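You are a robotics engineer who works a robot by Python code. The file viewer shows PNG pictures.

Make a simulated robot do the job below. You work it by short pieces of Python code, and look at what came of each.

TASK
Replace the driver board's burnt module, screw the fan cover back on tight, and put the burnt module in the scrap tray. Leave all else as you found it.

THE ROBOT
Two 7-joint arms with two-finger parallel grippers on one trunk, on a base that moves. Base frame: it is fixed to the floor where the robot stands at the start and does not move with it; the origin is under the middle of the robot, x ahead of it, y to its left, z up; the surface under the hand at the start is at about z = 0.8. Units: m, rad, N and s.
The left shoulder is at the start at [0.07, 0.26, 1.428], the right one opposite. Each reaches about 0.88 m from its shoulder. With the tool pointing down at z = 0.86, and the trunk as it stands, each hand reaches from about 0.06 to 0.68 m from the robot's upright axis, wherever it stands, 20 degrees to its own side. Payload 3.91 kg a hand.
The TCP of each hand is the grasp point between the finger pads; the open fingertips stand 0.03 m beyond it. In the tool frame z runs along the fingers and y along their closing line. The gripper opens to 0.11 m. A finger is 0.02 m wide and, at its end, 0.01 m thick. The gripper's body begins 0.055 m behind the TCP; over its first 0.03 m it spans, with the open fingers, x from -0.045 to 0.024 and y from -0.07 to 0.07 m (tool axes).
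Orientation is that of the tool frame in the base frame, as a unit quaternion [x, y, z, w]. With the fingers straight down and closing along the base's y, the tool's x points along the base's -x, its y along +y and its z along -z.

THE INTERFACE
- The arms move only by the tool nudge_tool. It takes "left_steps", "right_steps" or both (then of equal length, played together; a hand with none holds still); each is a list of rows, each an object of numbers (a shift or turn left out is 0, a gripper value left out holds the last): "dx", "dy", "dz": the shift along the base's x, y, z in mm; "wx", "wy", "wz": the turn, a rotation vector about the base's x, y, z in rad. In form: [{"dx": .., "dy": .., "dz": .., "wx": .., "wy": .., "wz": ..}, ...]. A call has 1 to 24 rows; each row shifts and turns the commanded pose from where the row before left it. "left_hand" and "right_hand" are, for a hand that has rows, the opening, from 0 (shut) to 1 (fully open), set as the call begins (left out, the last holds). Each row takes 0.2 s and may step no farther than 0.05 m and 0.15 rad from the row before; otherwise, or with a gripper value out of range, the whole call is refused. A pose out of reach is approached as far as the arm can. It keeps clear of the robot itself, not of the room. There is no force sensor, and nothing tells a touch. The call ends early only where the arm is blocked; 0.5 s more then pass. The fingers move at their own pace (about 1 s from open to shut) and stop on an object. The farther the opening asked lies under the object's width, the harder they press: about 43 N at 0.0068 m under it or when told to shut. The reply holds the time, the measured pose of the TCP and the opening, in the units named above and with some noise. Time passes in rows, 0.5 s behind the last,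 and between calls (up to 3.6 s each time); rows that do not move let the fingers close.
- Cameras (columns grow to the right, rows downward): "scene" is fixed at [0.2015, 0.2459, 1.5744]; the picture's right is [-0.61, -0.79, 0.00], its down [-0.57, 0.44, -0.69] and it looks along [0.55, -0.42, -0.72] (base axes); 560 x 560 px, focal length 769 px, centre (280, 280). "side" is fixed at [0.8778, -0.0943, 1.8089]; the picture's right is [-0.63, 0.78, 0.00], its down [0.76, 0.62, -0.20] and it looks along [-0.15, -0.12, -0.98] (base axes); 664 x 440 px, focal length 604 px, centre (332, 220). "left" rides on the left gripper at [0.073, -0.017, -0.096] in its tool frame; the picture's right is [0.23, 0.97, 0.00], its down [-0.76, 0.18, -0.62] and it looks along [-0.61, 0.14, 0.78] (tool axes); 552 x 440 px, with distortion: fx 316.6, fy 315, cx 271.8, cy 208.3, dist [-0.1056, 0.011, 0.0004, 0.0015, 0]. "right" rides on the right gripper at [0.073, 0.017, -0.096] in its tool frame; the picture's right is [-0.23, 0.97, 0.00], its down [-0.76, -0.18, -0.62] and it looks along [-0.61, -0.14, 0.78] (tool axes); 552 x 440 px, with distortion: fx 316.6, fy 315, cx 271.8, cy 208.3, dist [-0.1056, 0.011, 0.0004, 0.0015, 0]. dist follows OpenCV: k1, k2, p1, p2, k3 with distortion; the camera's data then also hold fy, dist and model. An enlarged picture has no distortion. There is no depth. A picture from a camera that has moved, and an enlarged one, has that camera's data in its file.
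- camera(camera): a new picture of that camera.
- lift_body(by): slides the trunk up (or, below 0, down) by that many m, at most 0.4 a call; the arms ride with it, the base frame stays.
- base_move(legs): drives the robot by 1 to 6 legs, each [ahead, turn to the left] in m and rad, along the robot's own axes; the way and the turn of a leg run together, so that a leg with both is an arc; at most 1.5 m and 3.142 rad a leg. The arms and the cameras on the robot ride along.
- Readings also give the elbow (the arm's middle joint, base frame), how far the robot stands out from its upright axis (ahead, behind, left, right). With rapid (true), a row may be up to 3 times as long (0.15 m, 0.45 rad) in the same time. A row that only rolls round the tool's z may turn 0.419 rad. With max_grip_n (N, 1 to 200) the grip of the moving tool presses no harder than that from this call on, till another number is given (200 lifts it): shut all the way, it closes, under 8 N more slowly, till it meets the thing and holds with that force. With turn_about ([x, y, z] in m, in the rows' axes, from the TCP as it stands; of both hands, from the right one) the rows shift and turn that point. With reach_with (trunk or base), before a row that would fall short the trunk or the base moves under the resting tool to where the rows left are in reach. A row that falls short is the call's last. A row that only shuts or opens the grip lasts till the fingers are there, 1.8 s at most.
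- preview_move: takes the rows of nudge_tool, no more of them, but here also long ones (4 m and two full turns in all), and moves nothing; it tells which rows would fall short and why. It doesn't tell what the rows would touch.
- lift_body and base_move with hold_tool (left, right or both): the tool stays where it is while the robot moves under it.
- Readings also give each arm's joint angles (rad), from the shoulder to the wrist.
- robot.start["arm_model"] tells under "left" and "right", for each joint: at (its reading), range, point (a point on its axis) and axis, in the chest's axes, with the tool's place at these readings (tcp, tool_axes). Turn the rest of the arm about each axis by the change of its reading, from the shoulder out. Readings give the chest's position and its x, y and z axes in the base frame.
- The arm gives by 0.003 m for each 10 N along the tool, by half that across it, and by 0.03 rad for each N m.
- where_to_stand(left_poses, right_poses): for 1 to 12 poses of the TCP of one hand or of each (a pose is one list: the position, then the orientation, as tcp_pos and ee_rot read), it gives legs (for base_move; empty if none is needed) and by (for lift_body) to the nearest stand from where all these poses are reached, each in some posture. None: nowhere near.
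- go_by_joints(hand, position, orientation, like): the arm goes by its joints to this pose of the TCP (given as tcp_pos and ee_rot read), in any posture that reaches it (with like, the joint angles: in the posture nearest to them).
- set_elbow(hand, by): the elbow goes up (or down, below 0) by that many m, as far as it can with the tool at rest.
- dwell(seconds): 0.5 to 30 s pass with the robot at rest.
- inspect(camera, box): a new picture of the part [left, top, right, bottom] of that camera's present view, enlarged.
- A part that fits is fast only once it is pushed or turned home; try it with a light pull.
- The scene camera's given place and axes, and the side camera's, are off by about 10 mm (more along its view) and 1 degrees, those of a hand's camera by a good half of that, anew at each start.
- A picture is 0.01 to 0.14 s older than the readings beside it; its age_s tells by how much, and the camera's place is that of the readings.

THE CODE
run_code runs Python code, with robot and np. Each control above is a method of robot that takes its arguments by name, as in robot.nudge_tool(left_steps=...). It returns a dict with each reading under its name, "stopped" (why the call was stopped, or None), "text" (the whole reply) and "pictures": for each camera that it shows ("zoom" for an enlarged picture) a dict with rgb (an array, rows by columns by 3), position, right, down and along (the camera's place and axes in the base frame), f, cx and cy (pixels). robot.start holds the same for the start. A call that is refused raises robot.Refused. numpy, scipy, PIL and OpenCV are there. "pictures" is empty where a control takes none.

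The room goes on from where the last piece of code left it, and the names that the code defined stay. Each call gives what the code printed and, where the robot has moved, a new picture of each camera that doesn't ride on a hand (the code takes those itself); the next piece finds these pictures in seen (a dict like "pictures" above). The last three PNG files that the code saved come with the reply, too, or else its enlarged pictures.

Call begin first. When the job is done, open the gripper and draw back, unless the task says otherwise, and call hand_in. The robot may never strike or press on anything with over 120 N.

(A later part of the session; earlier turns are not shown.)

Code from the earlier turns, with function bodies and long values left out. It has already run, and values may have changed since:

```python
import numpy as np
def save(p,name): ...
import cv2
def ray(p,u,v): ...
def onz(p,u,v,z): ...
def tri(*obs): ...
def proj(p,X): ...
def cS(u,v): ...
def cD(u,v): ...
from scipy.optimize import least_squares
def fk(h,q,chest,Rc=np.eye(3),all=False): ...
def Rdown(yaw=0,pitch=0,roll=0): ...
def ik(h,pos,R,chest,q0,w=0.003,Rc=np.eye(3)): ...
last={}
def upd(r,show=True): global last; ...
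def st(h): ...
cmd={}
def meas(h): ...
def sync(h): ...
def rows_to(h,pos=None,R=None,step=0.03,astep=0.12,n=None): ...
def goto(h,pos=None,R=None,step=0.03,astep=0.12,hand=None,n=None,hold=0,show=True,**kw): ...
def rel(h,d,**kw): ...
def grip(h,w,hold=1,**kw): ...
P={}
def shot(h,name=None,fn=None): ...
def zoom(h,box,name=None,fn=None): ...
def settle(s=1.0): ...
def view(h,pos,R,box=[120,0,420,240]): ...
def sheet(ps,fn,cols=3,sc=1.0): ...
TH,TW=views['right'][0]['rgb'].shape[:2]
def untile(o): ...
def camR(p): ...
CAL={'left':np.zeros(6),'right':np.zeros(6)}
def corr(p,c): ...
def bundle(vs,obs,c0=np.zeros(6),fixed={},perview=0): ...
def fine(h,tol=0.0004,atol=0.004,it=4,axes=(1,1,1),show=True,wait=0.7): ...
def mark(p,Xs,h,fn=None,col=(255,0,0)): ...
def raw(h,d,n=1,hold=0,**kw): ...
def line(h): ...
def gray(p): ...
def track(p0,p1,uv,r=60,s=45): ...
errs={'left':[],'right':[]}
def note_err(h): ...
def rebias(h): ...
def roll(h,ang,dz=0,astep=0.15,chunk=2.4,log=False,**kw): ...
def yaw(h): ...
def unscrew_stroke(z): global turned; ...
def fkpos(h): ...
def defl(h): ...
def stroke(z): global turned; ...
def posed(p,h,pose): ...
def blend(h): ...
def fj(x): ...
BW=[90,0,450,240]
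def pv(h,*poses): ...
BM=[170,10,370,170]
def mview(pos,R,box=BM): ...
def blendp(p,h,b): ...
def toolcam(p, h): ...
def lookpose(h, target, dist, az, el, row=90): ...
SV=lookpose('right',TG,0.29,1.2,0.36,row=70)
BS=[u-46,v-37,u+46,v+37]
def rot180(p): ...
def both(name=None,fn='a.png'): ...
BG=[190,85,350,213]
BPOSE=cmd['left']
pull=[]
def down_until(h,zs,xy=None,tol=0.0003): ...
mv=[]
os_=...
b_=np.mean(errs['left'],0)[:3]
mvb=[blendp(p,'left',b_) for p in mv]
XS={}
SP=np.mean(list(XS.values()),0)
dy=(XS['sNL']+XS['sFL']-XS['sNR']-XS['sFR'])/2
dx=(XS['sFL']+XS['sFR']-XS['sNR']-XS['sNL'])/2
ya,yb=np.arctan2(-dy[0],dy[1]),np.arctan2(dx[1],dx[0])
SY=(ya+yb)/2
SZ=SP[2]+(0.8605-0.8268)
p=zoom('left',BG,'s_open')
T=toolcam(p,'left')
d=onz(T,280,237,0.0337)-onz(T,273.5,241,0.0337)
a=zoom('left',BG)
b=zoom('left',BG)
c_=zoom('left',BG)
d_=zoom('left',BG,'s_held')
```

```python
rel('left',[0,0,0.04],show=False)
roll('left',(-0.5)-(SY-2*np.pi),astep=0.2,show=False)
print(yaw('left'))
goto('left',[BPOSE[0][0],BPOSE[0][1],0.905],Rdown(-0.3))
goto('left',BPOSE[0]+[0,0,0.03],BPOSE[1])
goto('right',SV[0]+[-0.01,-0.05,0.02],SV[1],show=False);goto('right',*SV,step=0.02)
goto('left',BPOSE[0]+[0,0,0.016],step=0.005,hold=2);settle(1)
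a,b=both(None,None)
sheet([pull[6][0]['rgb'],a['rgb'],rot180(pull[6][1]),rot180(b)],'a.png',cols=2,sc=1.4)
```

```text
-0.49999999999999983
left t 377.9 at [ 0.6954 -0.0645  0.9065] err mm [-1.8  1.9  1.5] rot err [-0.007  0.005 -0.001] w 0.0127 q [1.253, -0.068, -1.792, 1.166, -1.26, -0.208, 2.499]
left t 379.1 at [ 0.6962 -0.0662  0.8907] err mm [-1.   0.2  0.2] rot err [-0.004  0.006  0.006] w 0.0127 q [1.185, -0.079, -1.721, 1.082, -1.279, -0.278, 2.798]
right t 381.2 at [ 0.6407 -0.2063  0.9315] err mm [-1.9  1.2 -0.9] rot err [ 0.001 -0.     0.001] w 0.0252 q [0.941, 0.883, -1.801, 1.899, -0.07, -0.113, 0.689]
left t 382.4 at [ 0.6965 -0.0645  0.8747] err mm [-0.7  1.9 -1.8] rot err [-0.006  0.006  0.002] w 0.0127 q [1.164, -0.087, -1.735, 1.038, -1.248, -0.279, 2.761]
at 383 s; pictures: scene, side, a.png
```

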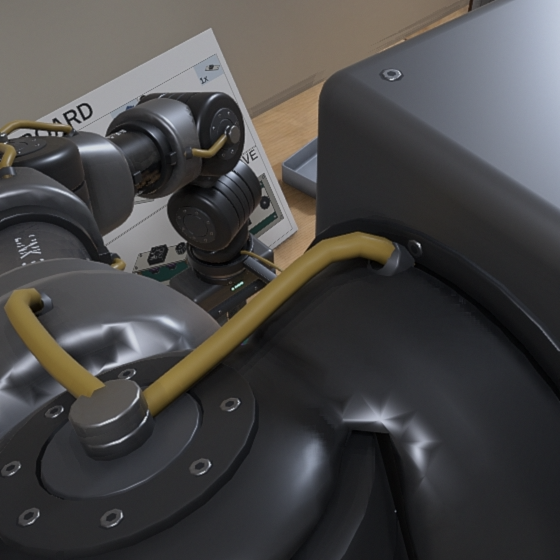

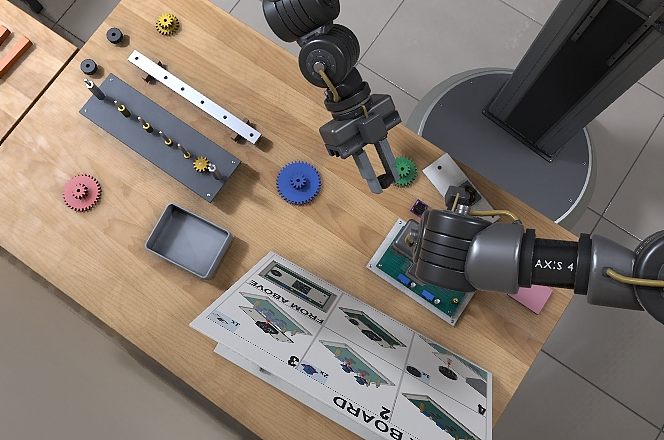

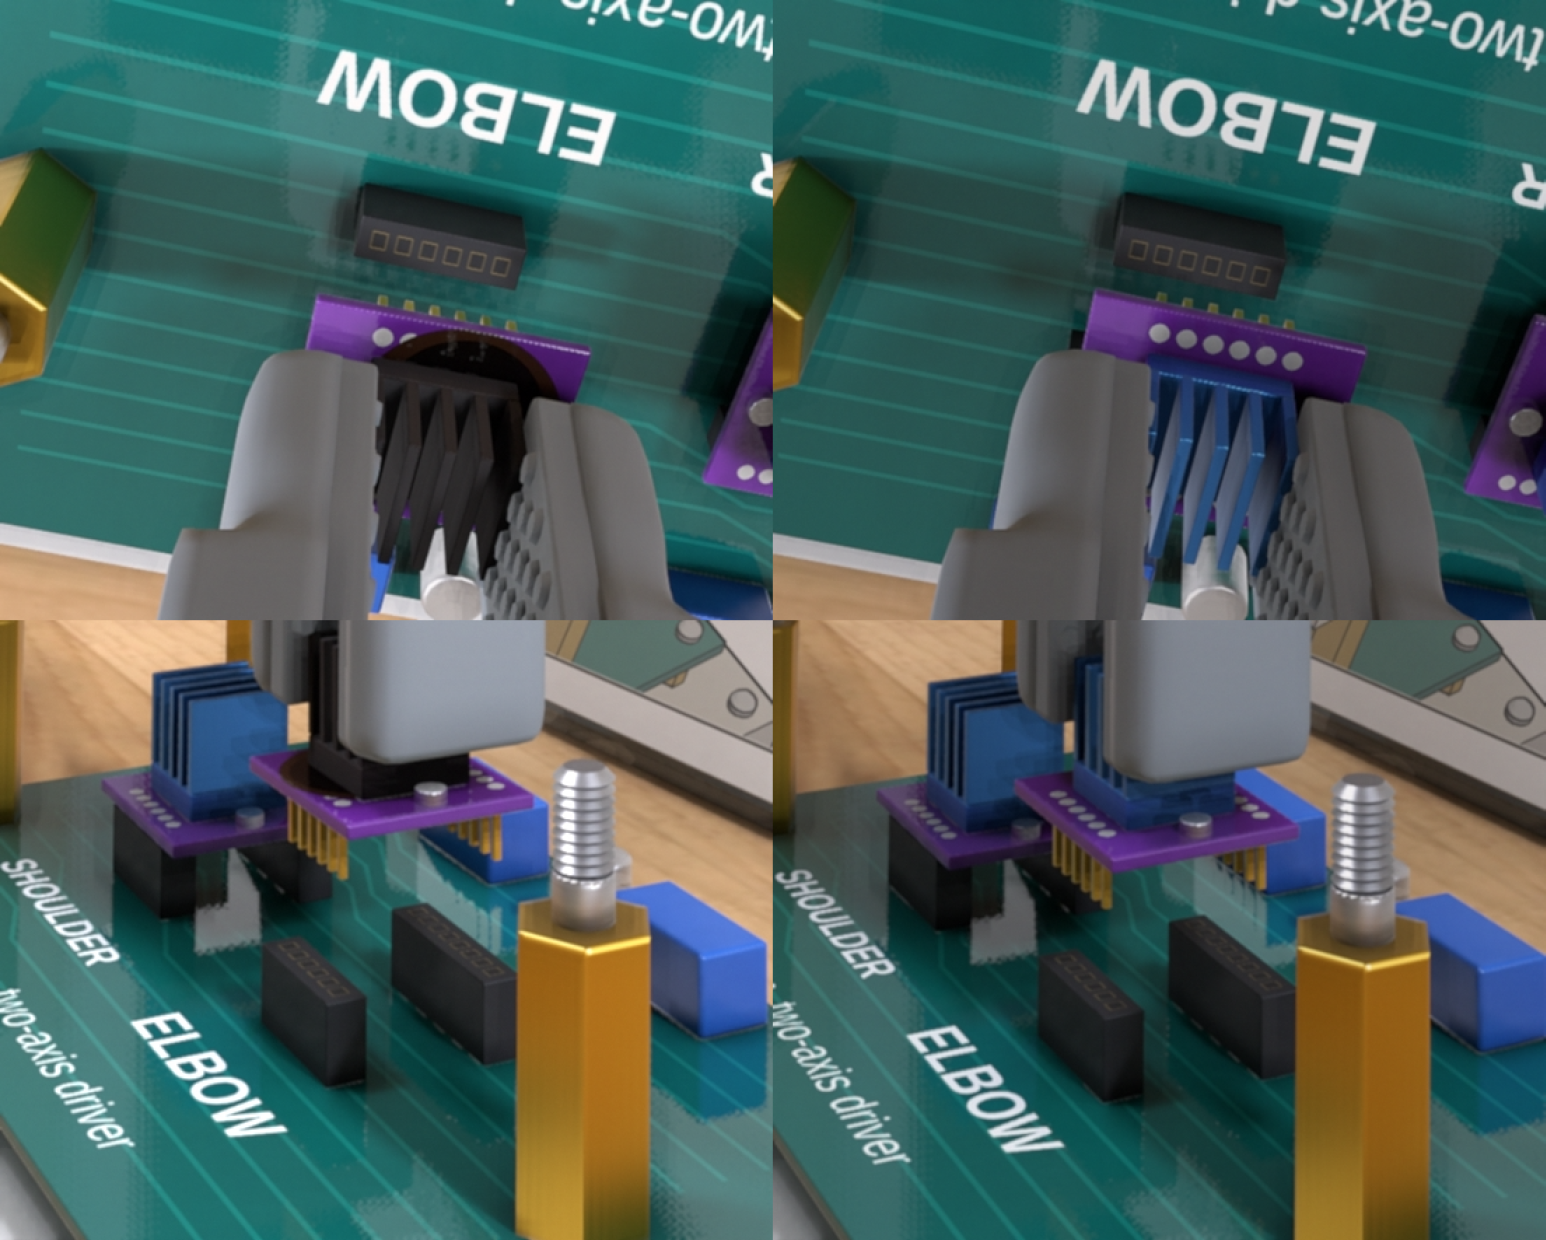

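```python
rL,rR=P['b_grip_L'],P['b_grip_R'];TL=toolcam(rL,'left');QR=corr(rR,CAL['right']);Rt=BPOSE[1]
def un(u,v): return (TW-1-u,TH-1-v)
def trackg(a,b,uv,r,s,f=None,ry=None):
    ry=ry or r;u,v=[int(round(x)) for x in uv];A=(f or gray)(a);B=(f or gray)(b)
    T=A[v-ry:v+ry,u-r:u+r];x0=max(0,u-r-s);y0=max(0,v-ry-s);W=B[y0:v+ry+s,x0:u+r+s]
    m=cv2.matchTemplate(W,T,cv2.TM_CCOEFF_NORMED);_,mx,_,(x,y)=cv2.minMaxLoc(m)
    sub=lambda a,b,c:0.5*(a-c)/(a-2*b+c)
    dx=sub(*m[y,x-1:x+2]) if 0<x<m.shape[1]-1 else 0;dy=sub(*m[y-1:y+2,x]) if 0<y<m.shape[0]-1 else 0
    return np.array([x0+x+dx+r-u,y0+y+dy+ry-v],float),round(mx,2)
def purple(p):
    c=p['rgb'].astype(np.float32);return np.clip((np.minimum(c[...,0],c[...,2])-c[...,1])/(c.sum(2)+30)*12,0,1)
uB=(340,130);uM=(273.5,241);uPot=un(303,241);uCor=un(246,268);uFin=un(262,205);uBR=un(147,323)
XB=onz(TL,*uB,0.8605-0.8137);XMt=onz(TL,*uM,0.0337)
XPot=onz(QR,*uPot,0.829);XFin=onz(QR,*uFin,0.834)
def offset(a,b,show=True):
    tb,m1=trackg(rL,a,uB,45,70,ry=35);tm,m2=trackg(rL,a,uM,11,12)
    tr,m3=trackg(rR,b,uBR,50,30);tp,m4=trackg(rR,b,uCor,32,130,purple,ry=16);tf,m5=trackg(rR,b,uFin,28,130,ry=24)
    def f(x):
        D,e=x[:3]/1000,x[3:]/1000
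        return np.r_[proj(TL,XB-Rt.T@D)-proj(TL,XB)-tb,proj(TL,XMt+Rt.T@e)-proj(TL,XMt)-tm,
                     proj(QR,XPot+D+e)-proj(QR,XPot)-(tp-tr),0.5*(proj(QR,XFin+D)-proj(QR,XFin)-(tf-tr))]
    s=least_squares(f,np.zeros(6));Dl=s.x[:3]+s.x[3:]
    if show: print('module off seat mm',Dl.round(2),'in hand',s.x[3:].round(2),'res',np.abs(s.fun).max().round(1),'match',m1,m2,m3,m4,m5)
    return Dl
for x in pull[1:]: offset(*x)
print('now');Dl=offset(a,b)
goto('left',cmd['left'][0]+np.array([-Dl[0],-Dl[1],9.0-Dl[2]])/1000,n=3,hold=2);a,b=both(None,'a.png');Dl=offset(a,b)
```

```text
module off seat mm [ 3.73 -3.31 11.31] in hand [ 2.01 -1.3   5.27] res 35.0 match 1.0 1.0 0.99 1.0 1.0
module off seat mm [ 8.89 -2.76 13.65] in hand [ 6.7  -0.79 -0.6 ] res 42.7 match 0.96 1.0 0.98 1.0 0.99
module off seat mm [ 1.98 -2.69 16.04] in hand [ 0.48 -1.21  5.61] res 25.7 match 0.96 1.0 0.98 1.0 0.99
module off seat mm [-0.88 -0.02  8.88] in hand [-0.23 -0.01  0.25] res 0.7 match 0.93 1.0 0.98 0.95 0.99
module off seat mm [-0.37  0.06 11.16] in hand [-0.2   0.01  0.19] res 0.7 match 0.91 1.0 0.99 0.94 0.99
module off seat mm [1.54 2.54 8.54] in hand [ 1.72  1.2  -6.77] res 12.0 match 0.85 1.0 0.99 1.0 0.98
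now
module off seat mm [-0.19  2.25 14.69] in hand [ 0.15  0.42 -1.38] res 0.8 match 0.86 0.98 0.97 0.95 0.95
left t 384.4 at [ 0.697  -0.068   0.8705] err mm [-0.4  0.7 -0.3] rot err [-0.006  0.004  0.002] w 0.0127 q [1.155, -0.101, -1.74, 1.011, -1.237, -0.278, 2.747]
module off seat mm [ 6.06 -4.27 17.39] in hand [ 4.45 -0.61  0.52] res 36.2 match 0.9 0.98 0.96 1.0 0.95
at 384 s; pictures: scene, side, a.png
```

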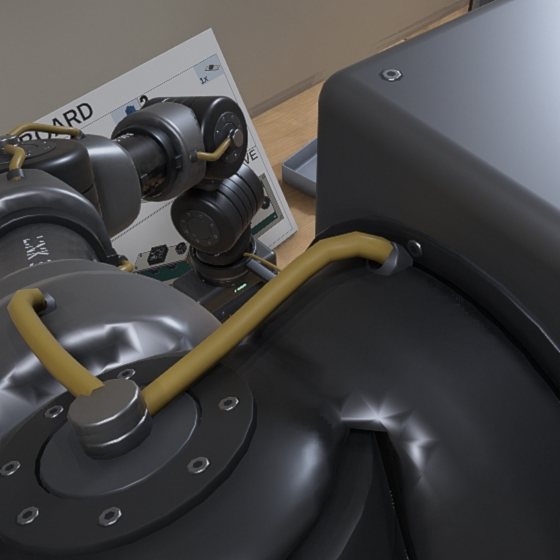

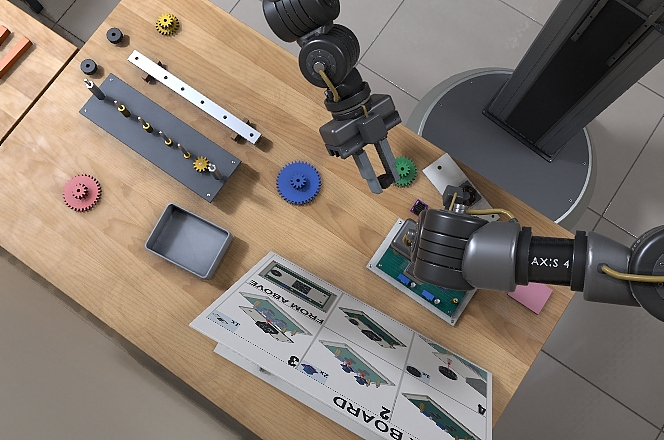

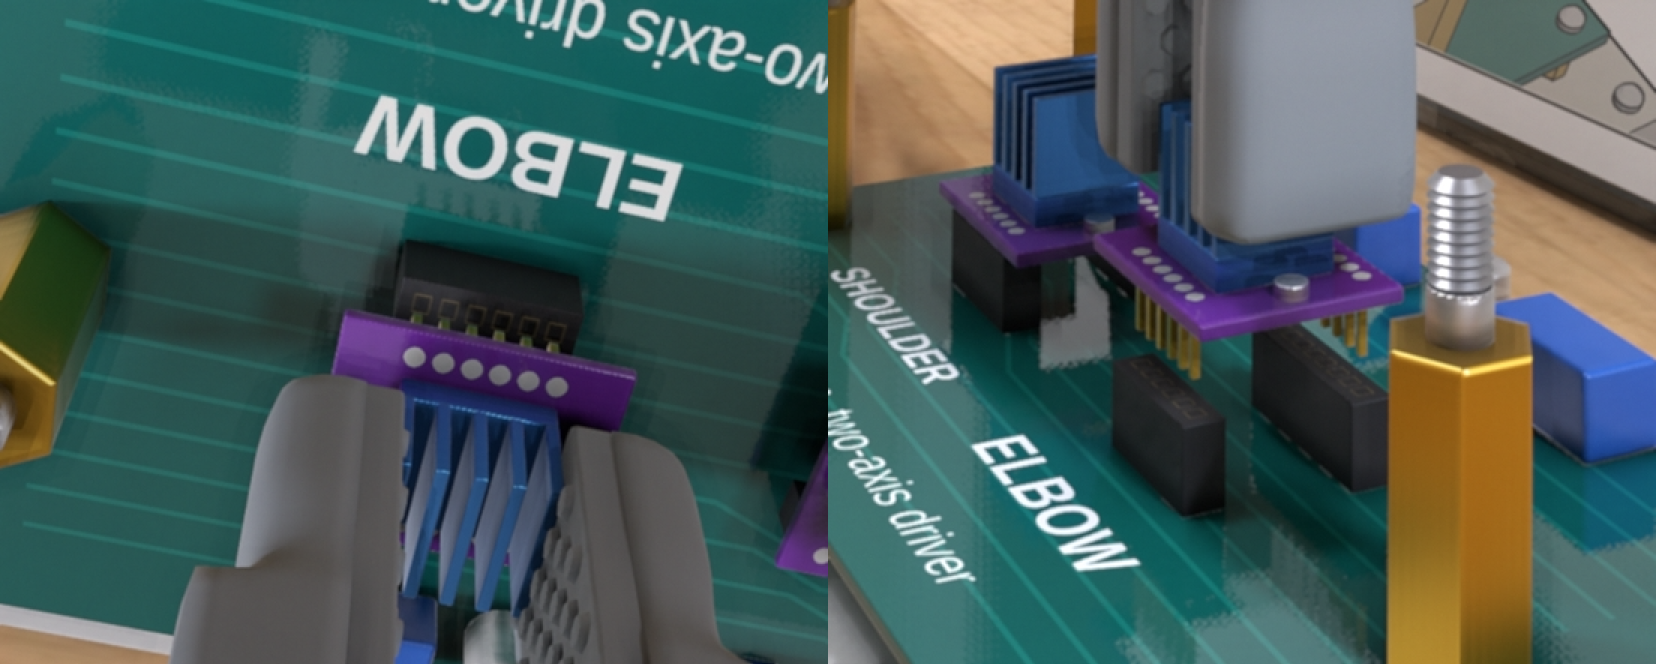

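```python
def trackw(a,b,uv,r,ry,guess,s):
    u,v=[int(round(x)) for x in uv];gu,gv=[int(round(x)) for x in guess];A=gray(a);B=gray(b)
    T=A[v-ry:v+ry,u-r:u+r];x0=u+gu-r-s;y0=v+gv-ry-s;W=B[y0:v+gv+ry+s,x0:u+gu+r+s]
    m=cv2.matchTemplate(W,T,cv2.TM_CCOEFF_NORMED);_,mx,_,(x,y)=cv2.minMaxLoc(m)
    sub=lambda a,b,c:0.5*(a-c)/(a-2*b+c)
    dx=sub(*m[y,x-1:x+2]) if 0<x<m.shape[1]-1 else 0;dy=sub(*m[y-1:y+2,x]) if 0<y<m.shape[0]-1 else 0
    return np.array([x0+x+dx+r-u,y0+y+dy+ry-v],float),round(mx,2)
def offset(a,b,show=True):
    tb,m1=trackg(rL,a,uB,45,70,ry=35);tm,m2=trackg(rL,a,uM,11,12)
    tr,m3=trackg(rR,b,uBR,50,30);tf,m5=trackg(rR,b,uFin,28,130,ry=24);tp,m4=trackw(rR,b,uPot,16,11,tf,16)
    def f(x):
        D,e=x[:3]/1000,x[3:]/1000
        return np.r_[proj(TL,XB-Rt.T@D)-proj(TL,XB)-tb,proj(TL,XMt+Rt.T@e)-proj(TL,XMt)-tm,
                     proj(QR,XPot+D+e)-proj(QR,XPot)-(tp-tr),0.5*(proj(QR,XFin+D)-proj(QR,XFin)-(tf-tr))]
    s=least_squares(f,np.zeros(6));Dl=s.x[:3]+s.x[3:]
    if show: print('module off seat mm',Dl.round(2),'in hand',s.x[3:].round(2),'res',np.abs(s.fun).max().round(1),'match',m1,m2,m3,m4,m5)
    return Dl
for x in pull[1:]: offset(*x)
print('now');Dl=offset(a,b)
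```

```text
module off seat mm [-0.03 -0.02  0.44] in hand [0.01 0.   0.01] res 0.1 match 1.0 1.0 0.99 0.99 1.0
module off seat mm [0.  0.8 6.5] in hand [ 0.03  0.04 -0.14] res 0.3 match 0.96 1.0 0.98 0.98 0.99
module off seat mm [0.06 0.03 6.2 ] in hand [ 0.05  0.04 -0.16] res 0.2 match 0.96 1.0 0.98 0.98 0.99
module off seat mm [-0.55  0.02  8.46] in hand [ 0.07  0.05 -0.22] res 0.2 match 0.93 1.0 0.98 0.97 0.99
module off seat mm [-0.05  0.1  10.71] in hand [ 0.1   0.07 -0.3 ] res 0.4 match 0.91 1.0 0.99 0.96 0.99
module off seat mm [ 0.8   0.9  16.26] in hand [ 0.13  0.1  -0.44] res 0.7 match 0.85 1.0 0.99 0.93 0.98
now
module off seat mm [-0.18 -0.84  8.98] in hand [ 0.31  0.46 -1.66] res 0.7 match 0.9 0.98 0.96 0.9 0.95
at 384 s; pictures: none, as the robot has not moved
```

```python
def servo(z,tol=0.33,it=8,gain=0.7):
    global a,b,Dl
    for k in range(it):
        d=np.array([-Dl[0]*gain,-Dl[1]*gain,(z-Dl[2])*(1 if k==0 else 0.5)])
        rel('left',d/1000,hold=2,show=False);a,b=both(None,None);Dl=offset(a,b)
        if max(abs(Dl[0]),abs(Dl[1]))<tol and abs(Dl[2]-z)<0.8: break
    print(cmd['left'][0]);sheet([a['rgb'],rot180(b)],'a.png',cols=2,sc=1.5)
servo(7.0)
```

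```text
module off seat mm [-0.52 -0.62  7.09] in hand [ 0.3   0.45 -1.61] res 0.6 match 0.92 0.98 0.97 0.9 0.95
module off seat mm [ 0.14 -0.14  6.68] in hand [ 0.32  0.45 -1.66] res 0.8 match 0.93 0.98 0.97 0.9 0.95
[ 0.6979 -0.0676  0.8688]
at 386 s; pictures: scene, side, a.png
```

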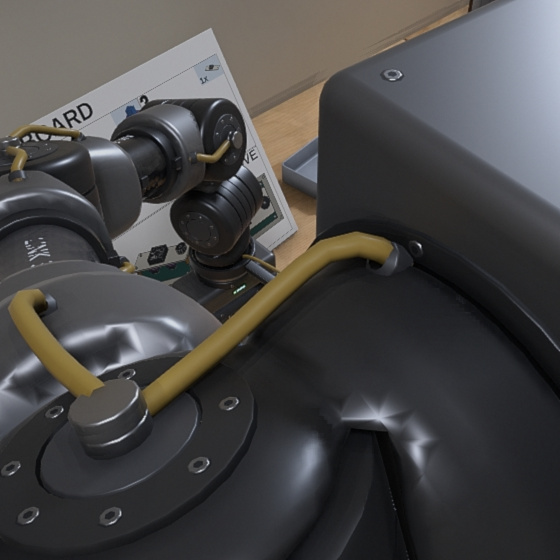

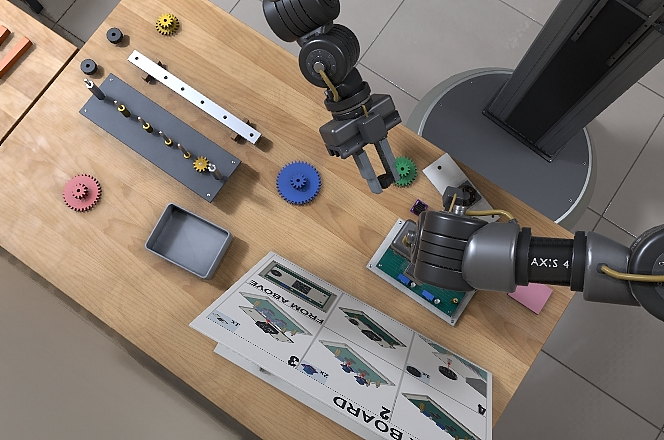

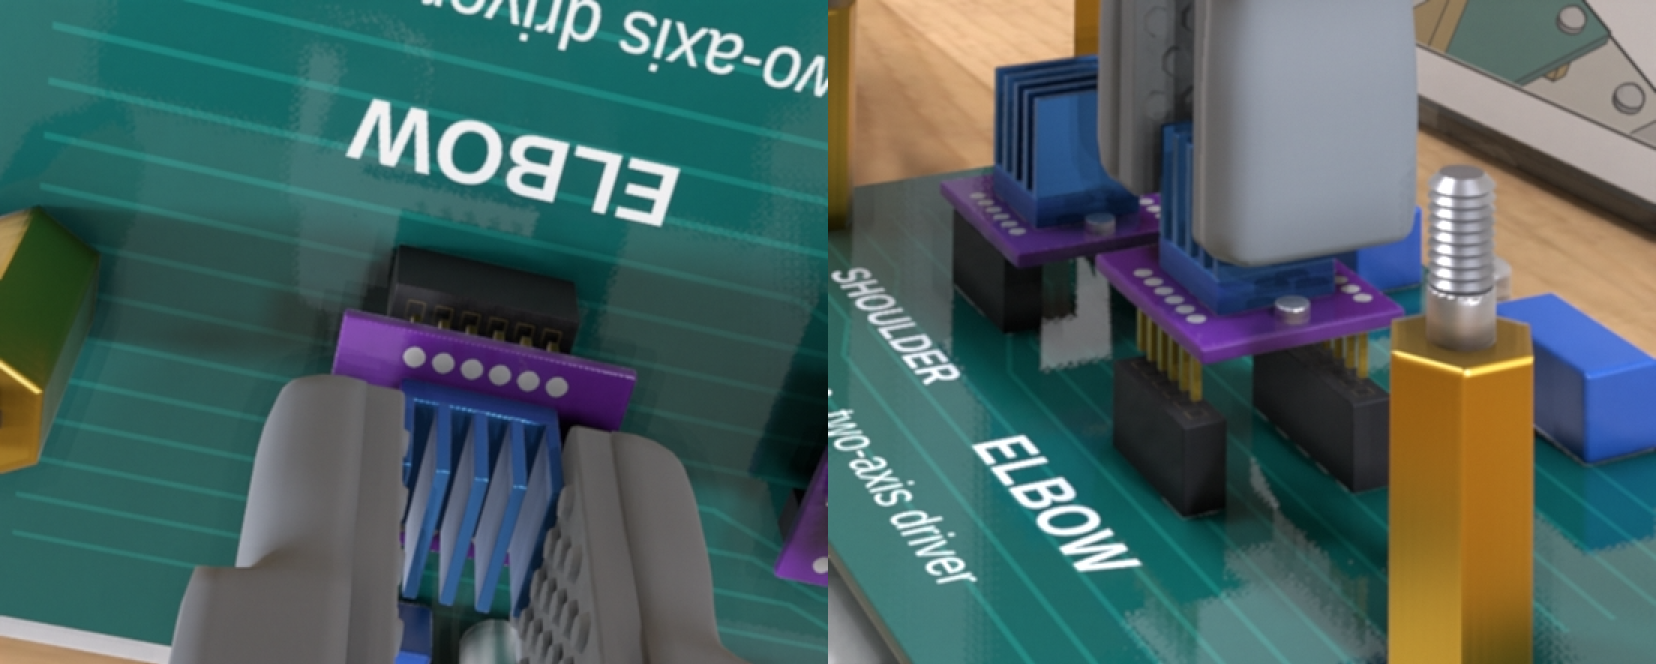

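```python
z0=cmd['left'][0][2]-Dl[2]/1000   # aim at which the module would be seated without load
ins=[]
for k in range(6):
    rel('left',[0,0,-0.0012],hold=2,show=False);a,b=both(None,None);print('aim',round((cmd['left'][0][2]-z0)*1000,1),end=' ');Dl=offset(a,b);ins.append(rot180(b))
    if Dl[2]-(cmd['left'][0][2]-z0)*1000>3: break
sheet(ins,'a.png')
```

```text
aim 5.5 module off seat mm [ 0.12 -0.28  5.97] in hand [ 0.29  0.44 -1.6 ] res 0.7 match 0.95 0.98 0.97 0.9 0.95
aim 4.3 module off seat mm [ 0.13 -0.23  4.86] in hand [ 0.31  0.44 -1.61] res 0.6 match 0.96 0.98 0.97 0.9 0.96
aim 3.1 module off seat mm [ 0.12 -0.29  4.38] in hand [ 0.3   0.44 -1.58] res 0.6 match 0.96 0.98 0.97 0.91 0.95
aim 1.9 module off seat mm [ 0.12 -0.28  4.28] in hand [ 0.3   0.44 -1.59] res 0.6 match 0.97 0.98 0.96 0.91 0.96
aim 0.7 module off seat mm [ 0.18 -0.45  3.47] in hand [ 0.29  0.44 -1.56] res 0.7 match 0.97 0.98 0.96 0.91 0.95
aim -0.5 module off seat mm [ 0.18 -0.5   3.16] in hand [ 0.28  0.43 -1.54] res 0.8 match 0.98 0.98 0.97 0.9 0.95
at 390 s; pictures: scene, side, a.png
```

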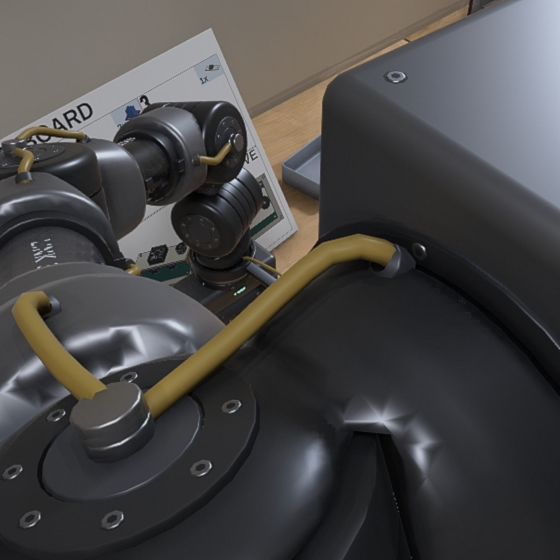

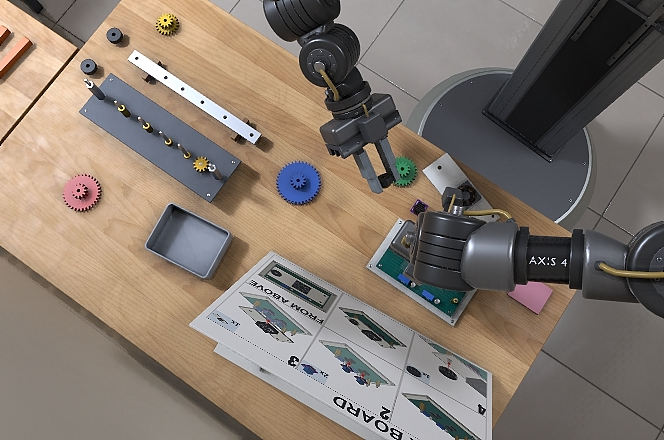

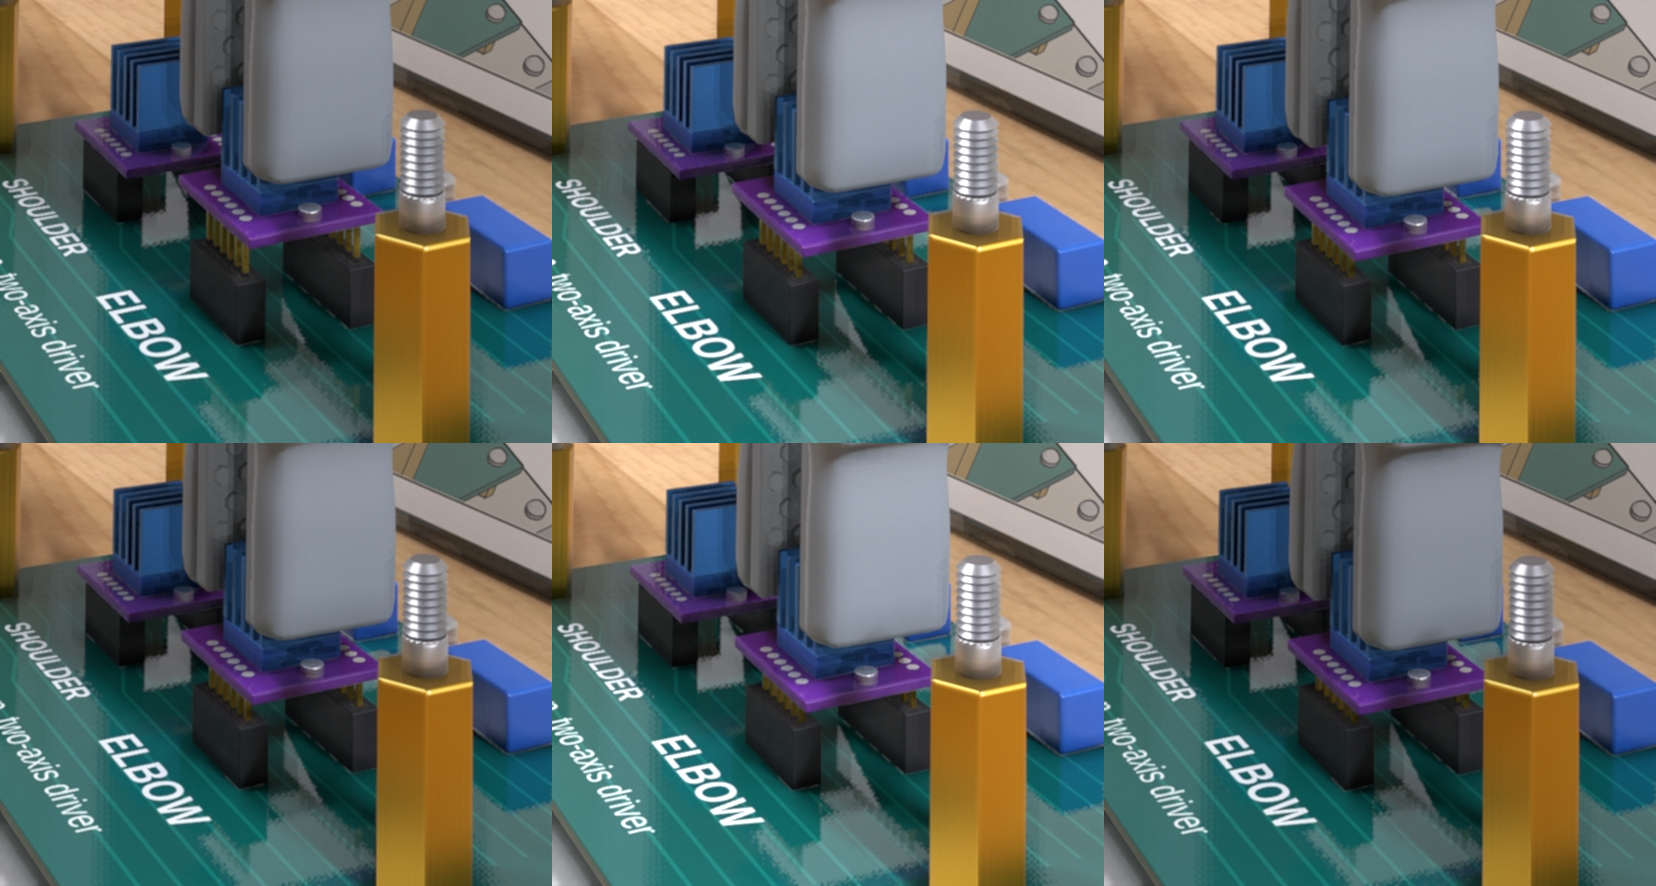

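```python
ins=[]
for k in range(6):
    rel('left',[0,0.0001,-0.0013],hold=2,show=False);a,b=both(None,None);print('aim',round((cmd['left'][0][2]-z0)*1000,1),end=' ');Dl=offset(a,b);ins.append(rot180(b))
    if Dl[2]-(cmd['left'][0][2]-z0)*1000>8: break
sheet(ins,'a.png')
```

```text
aim -1.8 module off seat mm [ 0.14 -0.52  2.68] in hand [ 0.27  0.43 -1.54] res 0.7 match 0.98 0.98 0.96 0.91 0.96
aim -3.1 module off seat mm [ 0.15 -0.53  2.03] in hand [ 0.27  0.42 -1.51] res 0.6 match 0.98 0.98 0.95 0.91 0.96
aim -4.4 module off seat mm [ 0.14 -0.55 -0.47] in hand [ 0.24  0.42 -1.43] res 0.5 match 0.99 0.98 0.95 0.93 0.97
aim -5.7 module off seat mm [ 0.17 -0.53 -0.62] in hand [ 0.25  0.42 -1.47] res 0.6 match 0.99 0.98 0.95 0.92 0.97
aim -7.0 module off seat mm [ 0.14 -0.55 -0.59] in hand [ 0.26  0.42 -1.46] res 0.5 match 0.99 0.98 0.96 0.93 0.97
aim -8.3 module off seat mm [ 0.14 -0.55 -0.63] in hand [ 0.25  0.42 -1.47] res 0.6 match 0.99 0.98 0.96 0.92 0.97
at 394 s; pictures: scene, side, a.png
```

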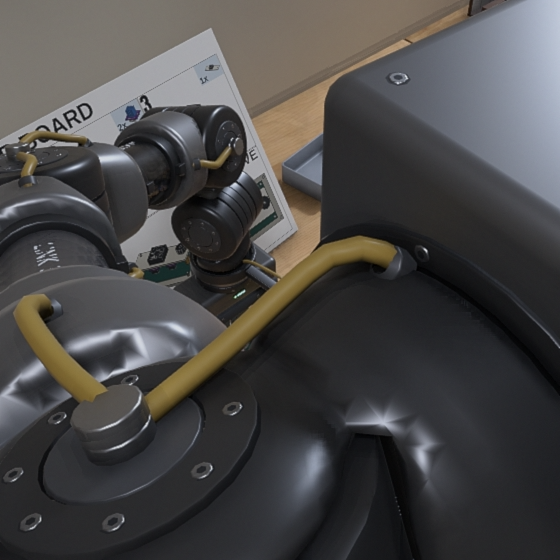

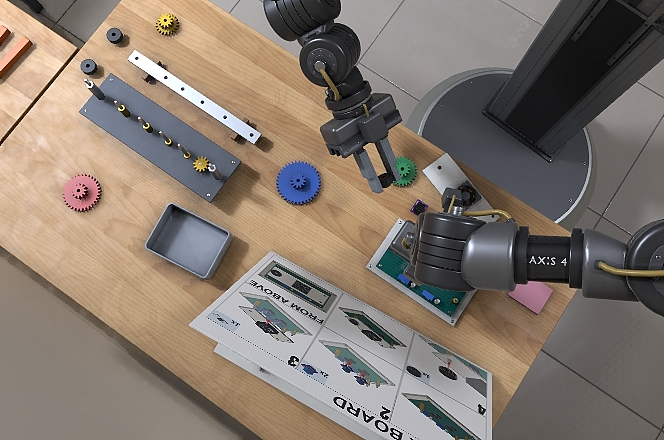

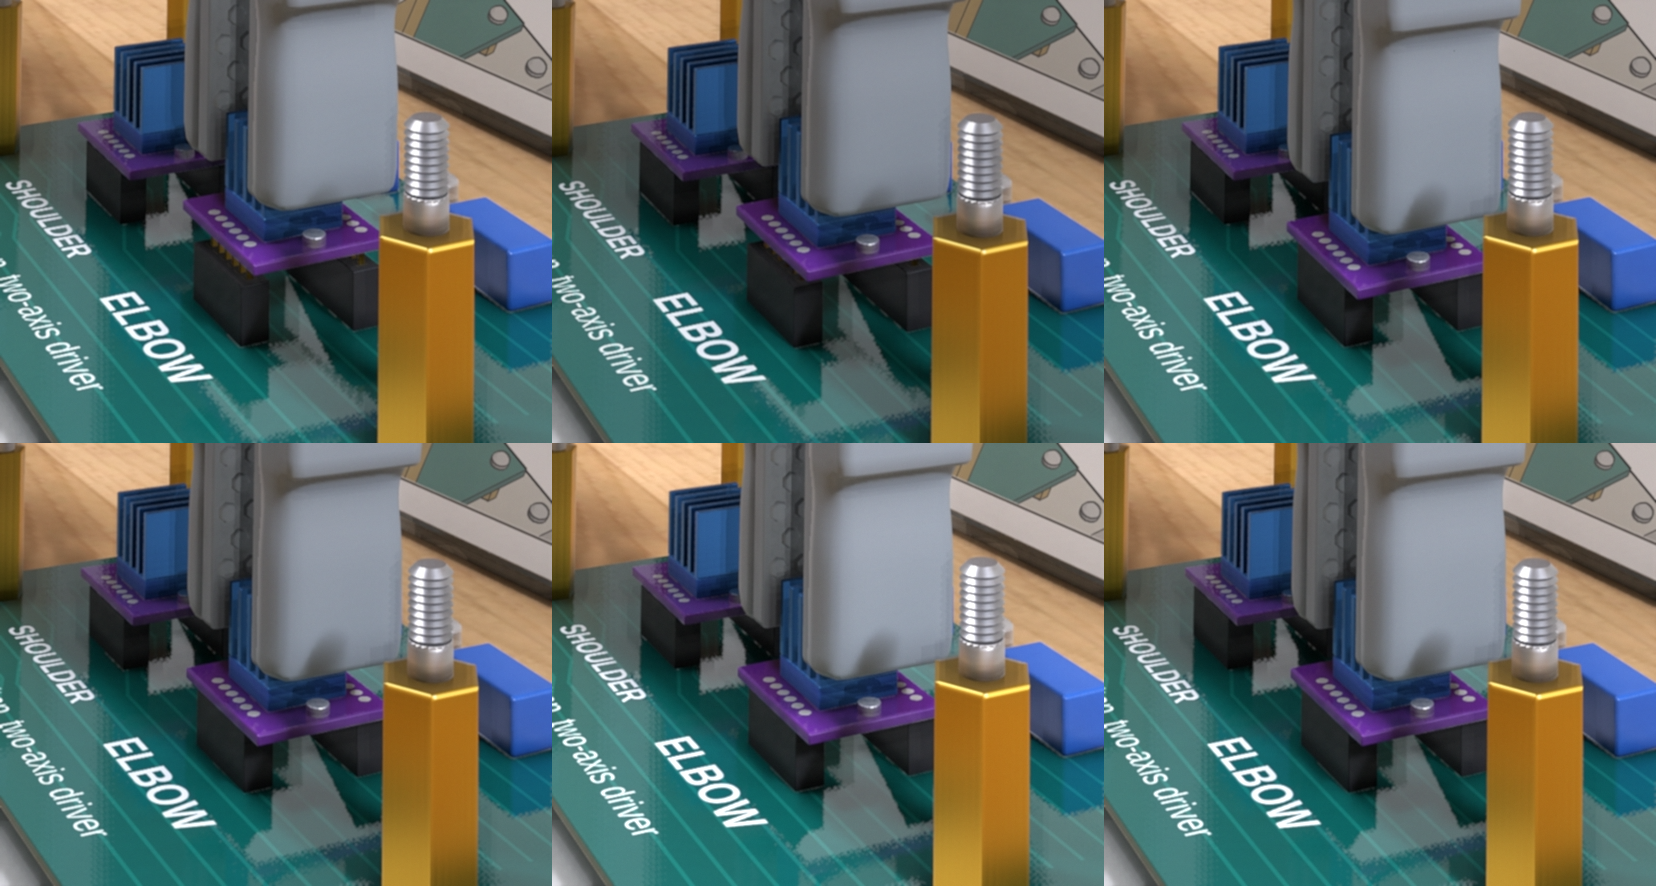

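```python
for k in range(6):
    rel('left',[0,0,0.0016],hold=1,show=False);a,b=both(None,None);print('aim',round((cmd['left'][0][2]-z0)*1000,1),last['chest position'],end=' ');Dl=offset(a,b)
    if Dl[2]>0.6: break
sheet([a['rgb'],rot180(b)],'a.png',cols=2)
```

```text
aim -6.7 [0.1981, -0.0604, 1.3719] module off seat mm [ 0.13 -0.55 -0.61] in hand [ 0.24  0.42 -1.45] res 0.5 match 0.99 0.98 0.96 0.92 0.97
aim -5.1 [0.1985, -0.0615, 1.3719] module off seat mm [ 0.13 -0.56 -0.61] in hand [ 0.24  0.41 -1.46] res 0.6 match 0.99 0.98 0.96 0.93 0.97
aim -3.5 [0.1988, -0.0614, 1.3719] module off seat mm [ 0.13 -0.56 -0.59] in hand [ 0.25  0.41 -1.46] res 0.6 match 0.99 0.98 0.96 0.93 0.97
aim -1.9 [0.1989, -0.0608, 1.3722] module off seat mm [ 0.13 -0.56 -0.58] in hand [ 0.26  0.41 -1.48] res 0.5 match 0.99 0.98 0.96 0.94 0.97
aim -0.3 [0.2012, -0.0613, 1.3721] module off seat mm [ 0.11 -0.57 -0.47] in hand [ 0.26  0.4  -1.47] res 0.5 match 0.99 0.98 0.98 0.92 0.97
aim 1.3 [0.2008, -0.0612, 1.3722] module off seat mm [ 0.11 -0.55 -0.45] in hand [ 0.25  0.4  -1.47] res 0.6 match 0.99 0.98 0.97 0.92 0.97
at 397 s; pictures: scene, side, a.png
```

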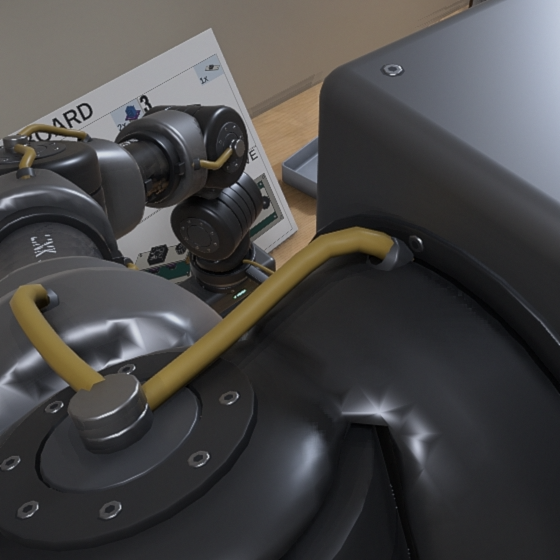

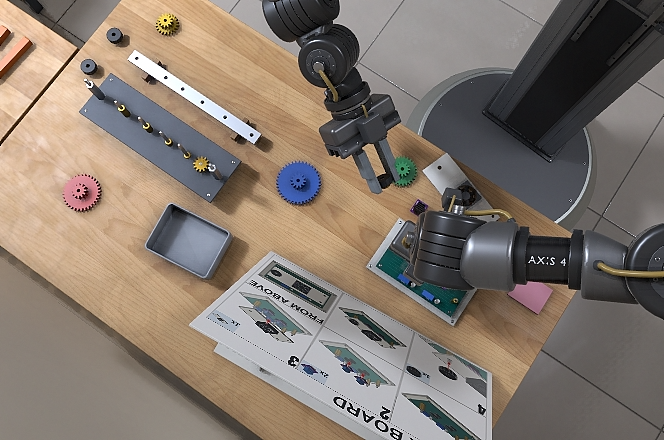

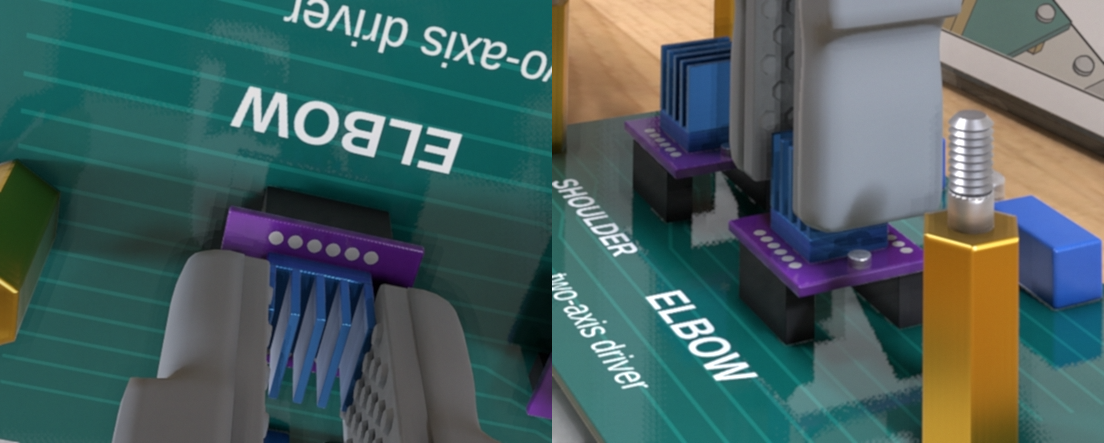

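```python
rel('left',[0,0,-0.0035],n=2,hold=1,show=False);offset(*both(None,None))
rel('left',[0,0,0.001],hold=1,show=False)
grip('left',0.028,hold=1)
rel('left',[0,0,0.02],step=0.007,show=False)
goto('left',[0.695,-0.055,0.905],Rdown(-0.15),hand=0.06/0.11,hold=1);settle(0.8)
a=zoom('left',BM);b=zoom('right',BS,'done_R')
sheet([a['rgb'],rot180(b)],'a.png',cols=2,sc=1.5)
```

```text
module off seat mm [ 0.12 -0.54 -0.48] in hand [ 0.26  0.41 -1.48] res 0.5 match 1.0 0.98 0.97 0.92 0.97
left t 399.6 at [ 0.6977 -0.0679  0.8601] err mm [-0.2 -0.9 -0.8] rot err [-0.002 -0.    -0.   ] w 0.0277 q [1.152, -0.115, -1.787, 0.977, -1.199, -0.251, 2.737]
left t 401.5 at [ 0.6972 -0.0535  0.9048] err mm [ 2.2  1.5 -0.2] rot err [-0.002  0.     0.004] w 0.0598 q [1.234, -0.042, -1.763, 1.178, -1.274, -0.244, 2.632]
at 402 s; pictures: scene, side, a.png
```

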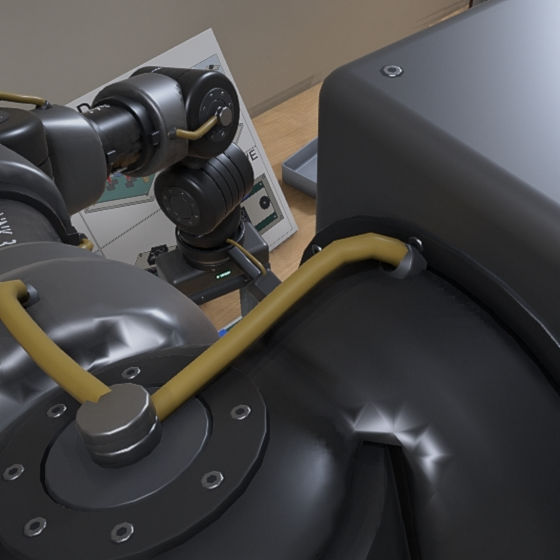

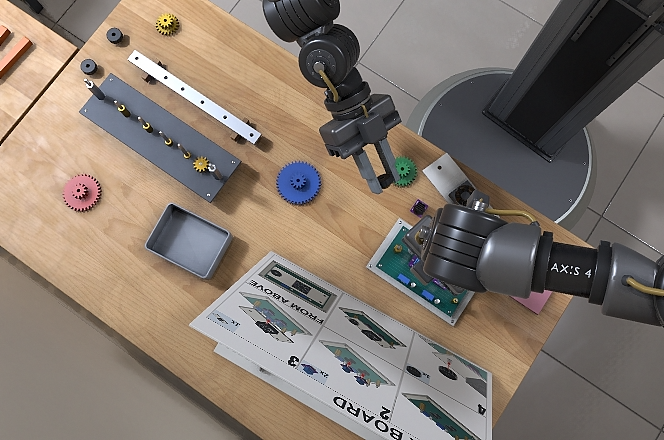

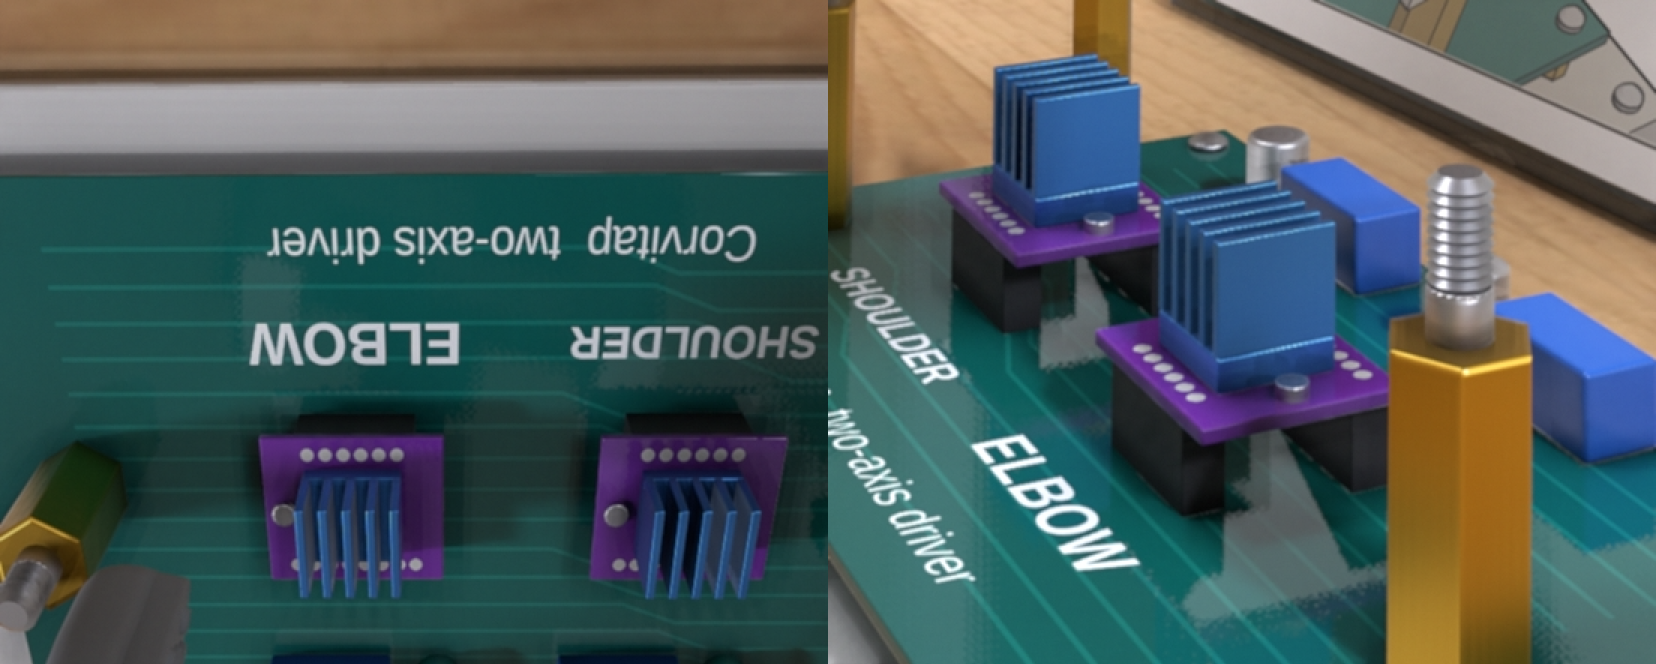

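```python
path=[([0.62,-0.035,0.90],Rdown(-0.35)),([0.577,-0.0275,0.88],Rdown(-0.27)),([0.5763,-0.0274,0.845],Rdown(-0.27))]
t=pv('left',*path);print(t)
assert 'every row' in t
for x in path: goto('left',*x,step=0.02,hold=1)
goto('left',[0.5763,-0.0274,0.839],step=0.003,hold=2)
p=zoom('left',BW);ref=P['cover_table_open']
for uv in[(70,268),(290,330),(481,295)]: print(trackg(ref,p,uv,20,20))
sheet([ref,p],'a.png',cols=2)
```

```text
every row is in reach
left t 403.6 at [ 0.6202 -0.0357  0.9   ] err mm [ 0.2 -0.7  0. ] rot err [-0.005  0.005  0.006] w 0.0598 q [1.236, 0.04, -1.857, 1.546, -1.257, -0.323, 2.721]
left t 404.6 at [ 0.5786 -0.0266  0.8796] err mm [ 1.6  0.9 -0.4] rot err [-0.006  0.003  0.001] w 0.0598 q [1.161, 0.063, -1.873, 1.648, -1.269, -0.429, 2.875]
left t 405.4 at [ 0.5786 -0.0263  0.8474] err mm [2.3 1.1 2.4] rot err [-0.011  0.006 -0.001] w 0.0598 q [1.126, 0.058, -1.922, 1.571, -1.182, -0.438, 2.796]
left t 406.2 at [ 0.5781 -0.0256  0.8471] err mm [1.8 1.8 8.1] rot err [-0.025  0.009 -0.001] w 0.059 q [1.122, 0.068, -1.915, 1.571, -1.164, -0.435, 2.775]
(array([10.6422, -4.7515]), 0.6)
(array([13.1808, -3.8514]), 0.17)
(array([-12.2296, -18.7862]), 0.65)
at 406 s; pictures: scene, side, a.png
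```

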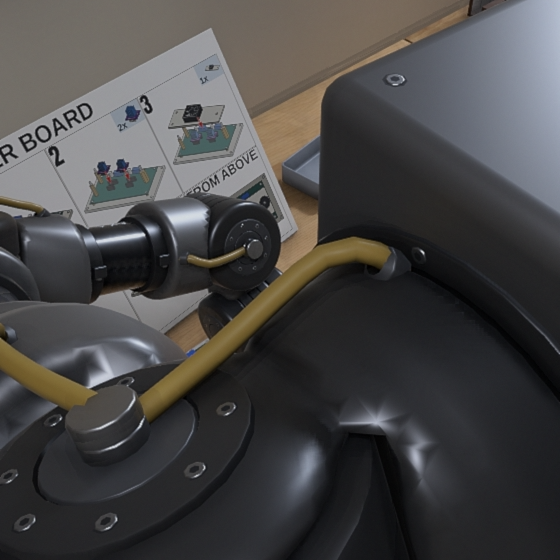

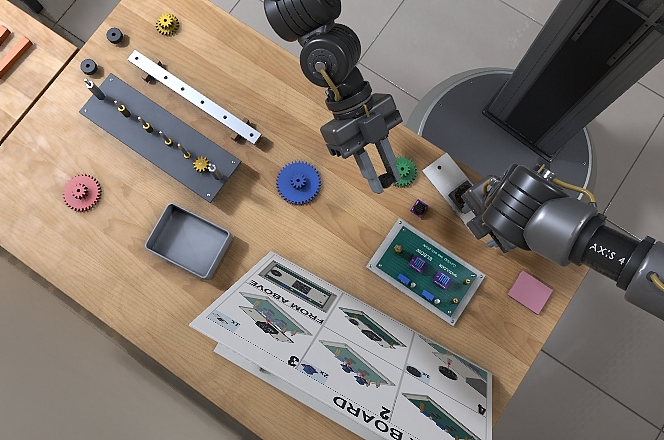

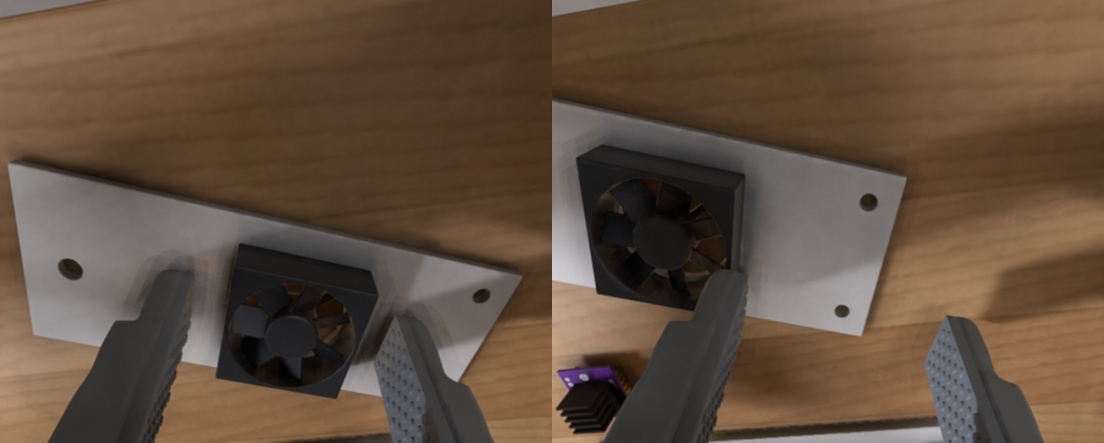

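```python
goto('left',[0.5763,-0.0274,0.88],step=0.01,hold=1)
settle(0.5)
goto('right',SV[0]+[-0.01,-0.08,0.03],SV[1],show=False)
p=zoom('left',[60,0,420,240],'cov_new');save(p,'a.png')
d=zoom('side',[370,130,560,310]);save(d,'b.png')
st('left')
```

```text
left t 407.6 at [ 0.5765 -0.0278  0.882 ] err mm [ 0.2 -0.4  2. ] rot err [-0.007  0.005 -0.001] w 0.0597 q [1.171, 0.059, -1.878, 1.662, -1.271, -0.424, 2.892]
left [ 0.577  -0.0276  0.8816] ypr [-0.2708  0.0049 -0.0087] w 0.0597 q [1.168, 0.058, -1.878, 1.656, -1.269, -0.424, 2.889]
at 409 s; pictures: scene, side, a.png, b.png
```

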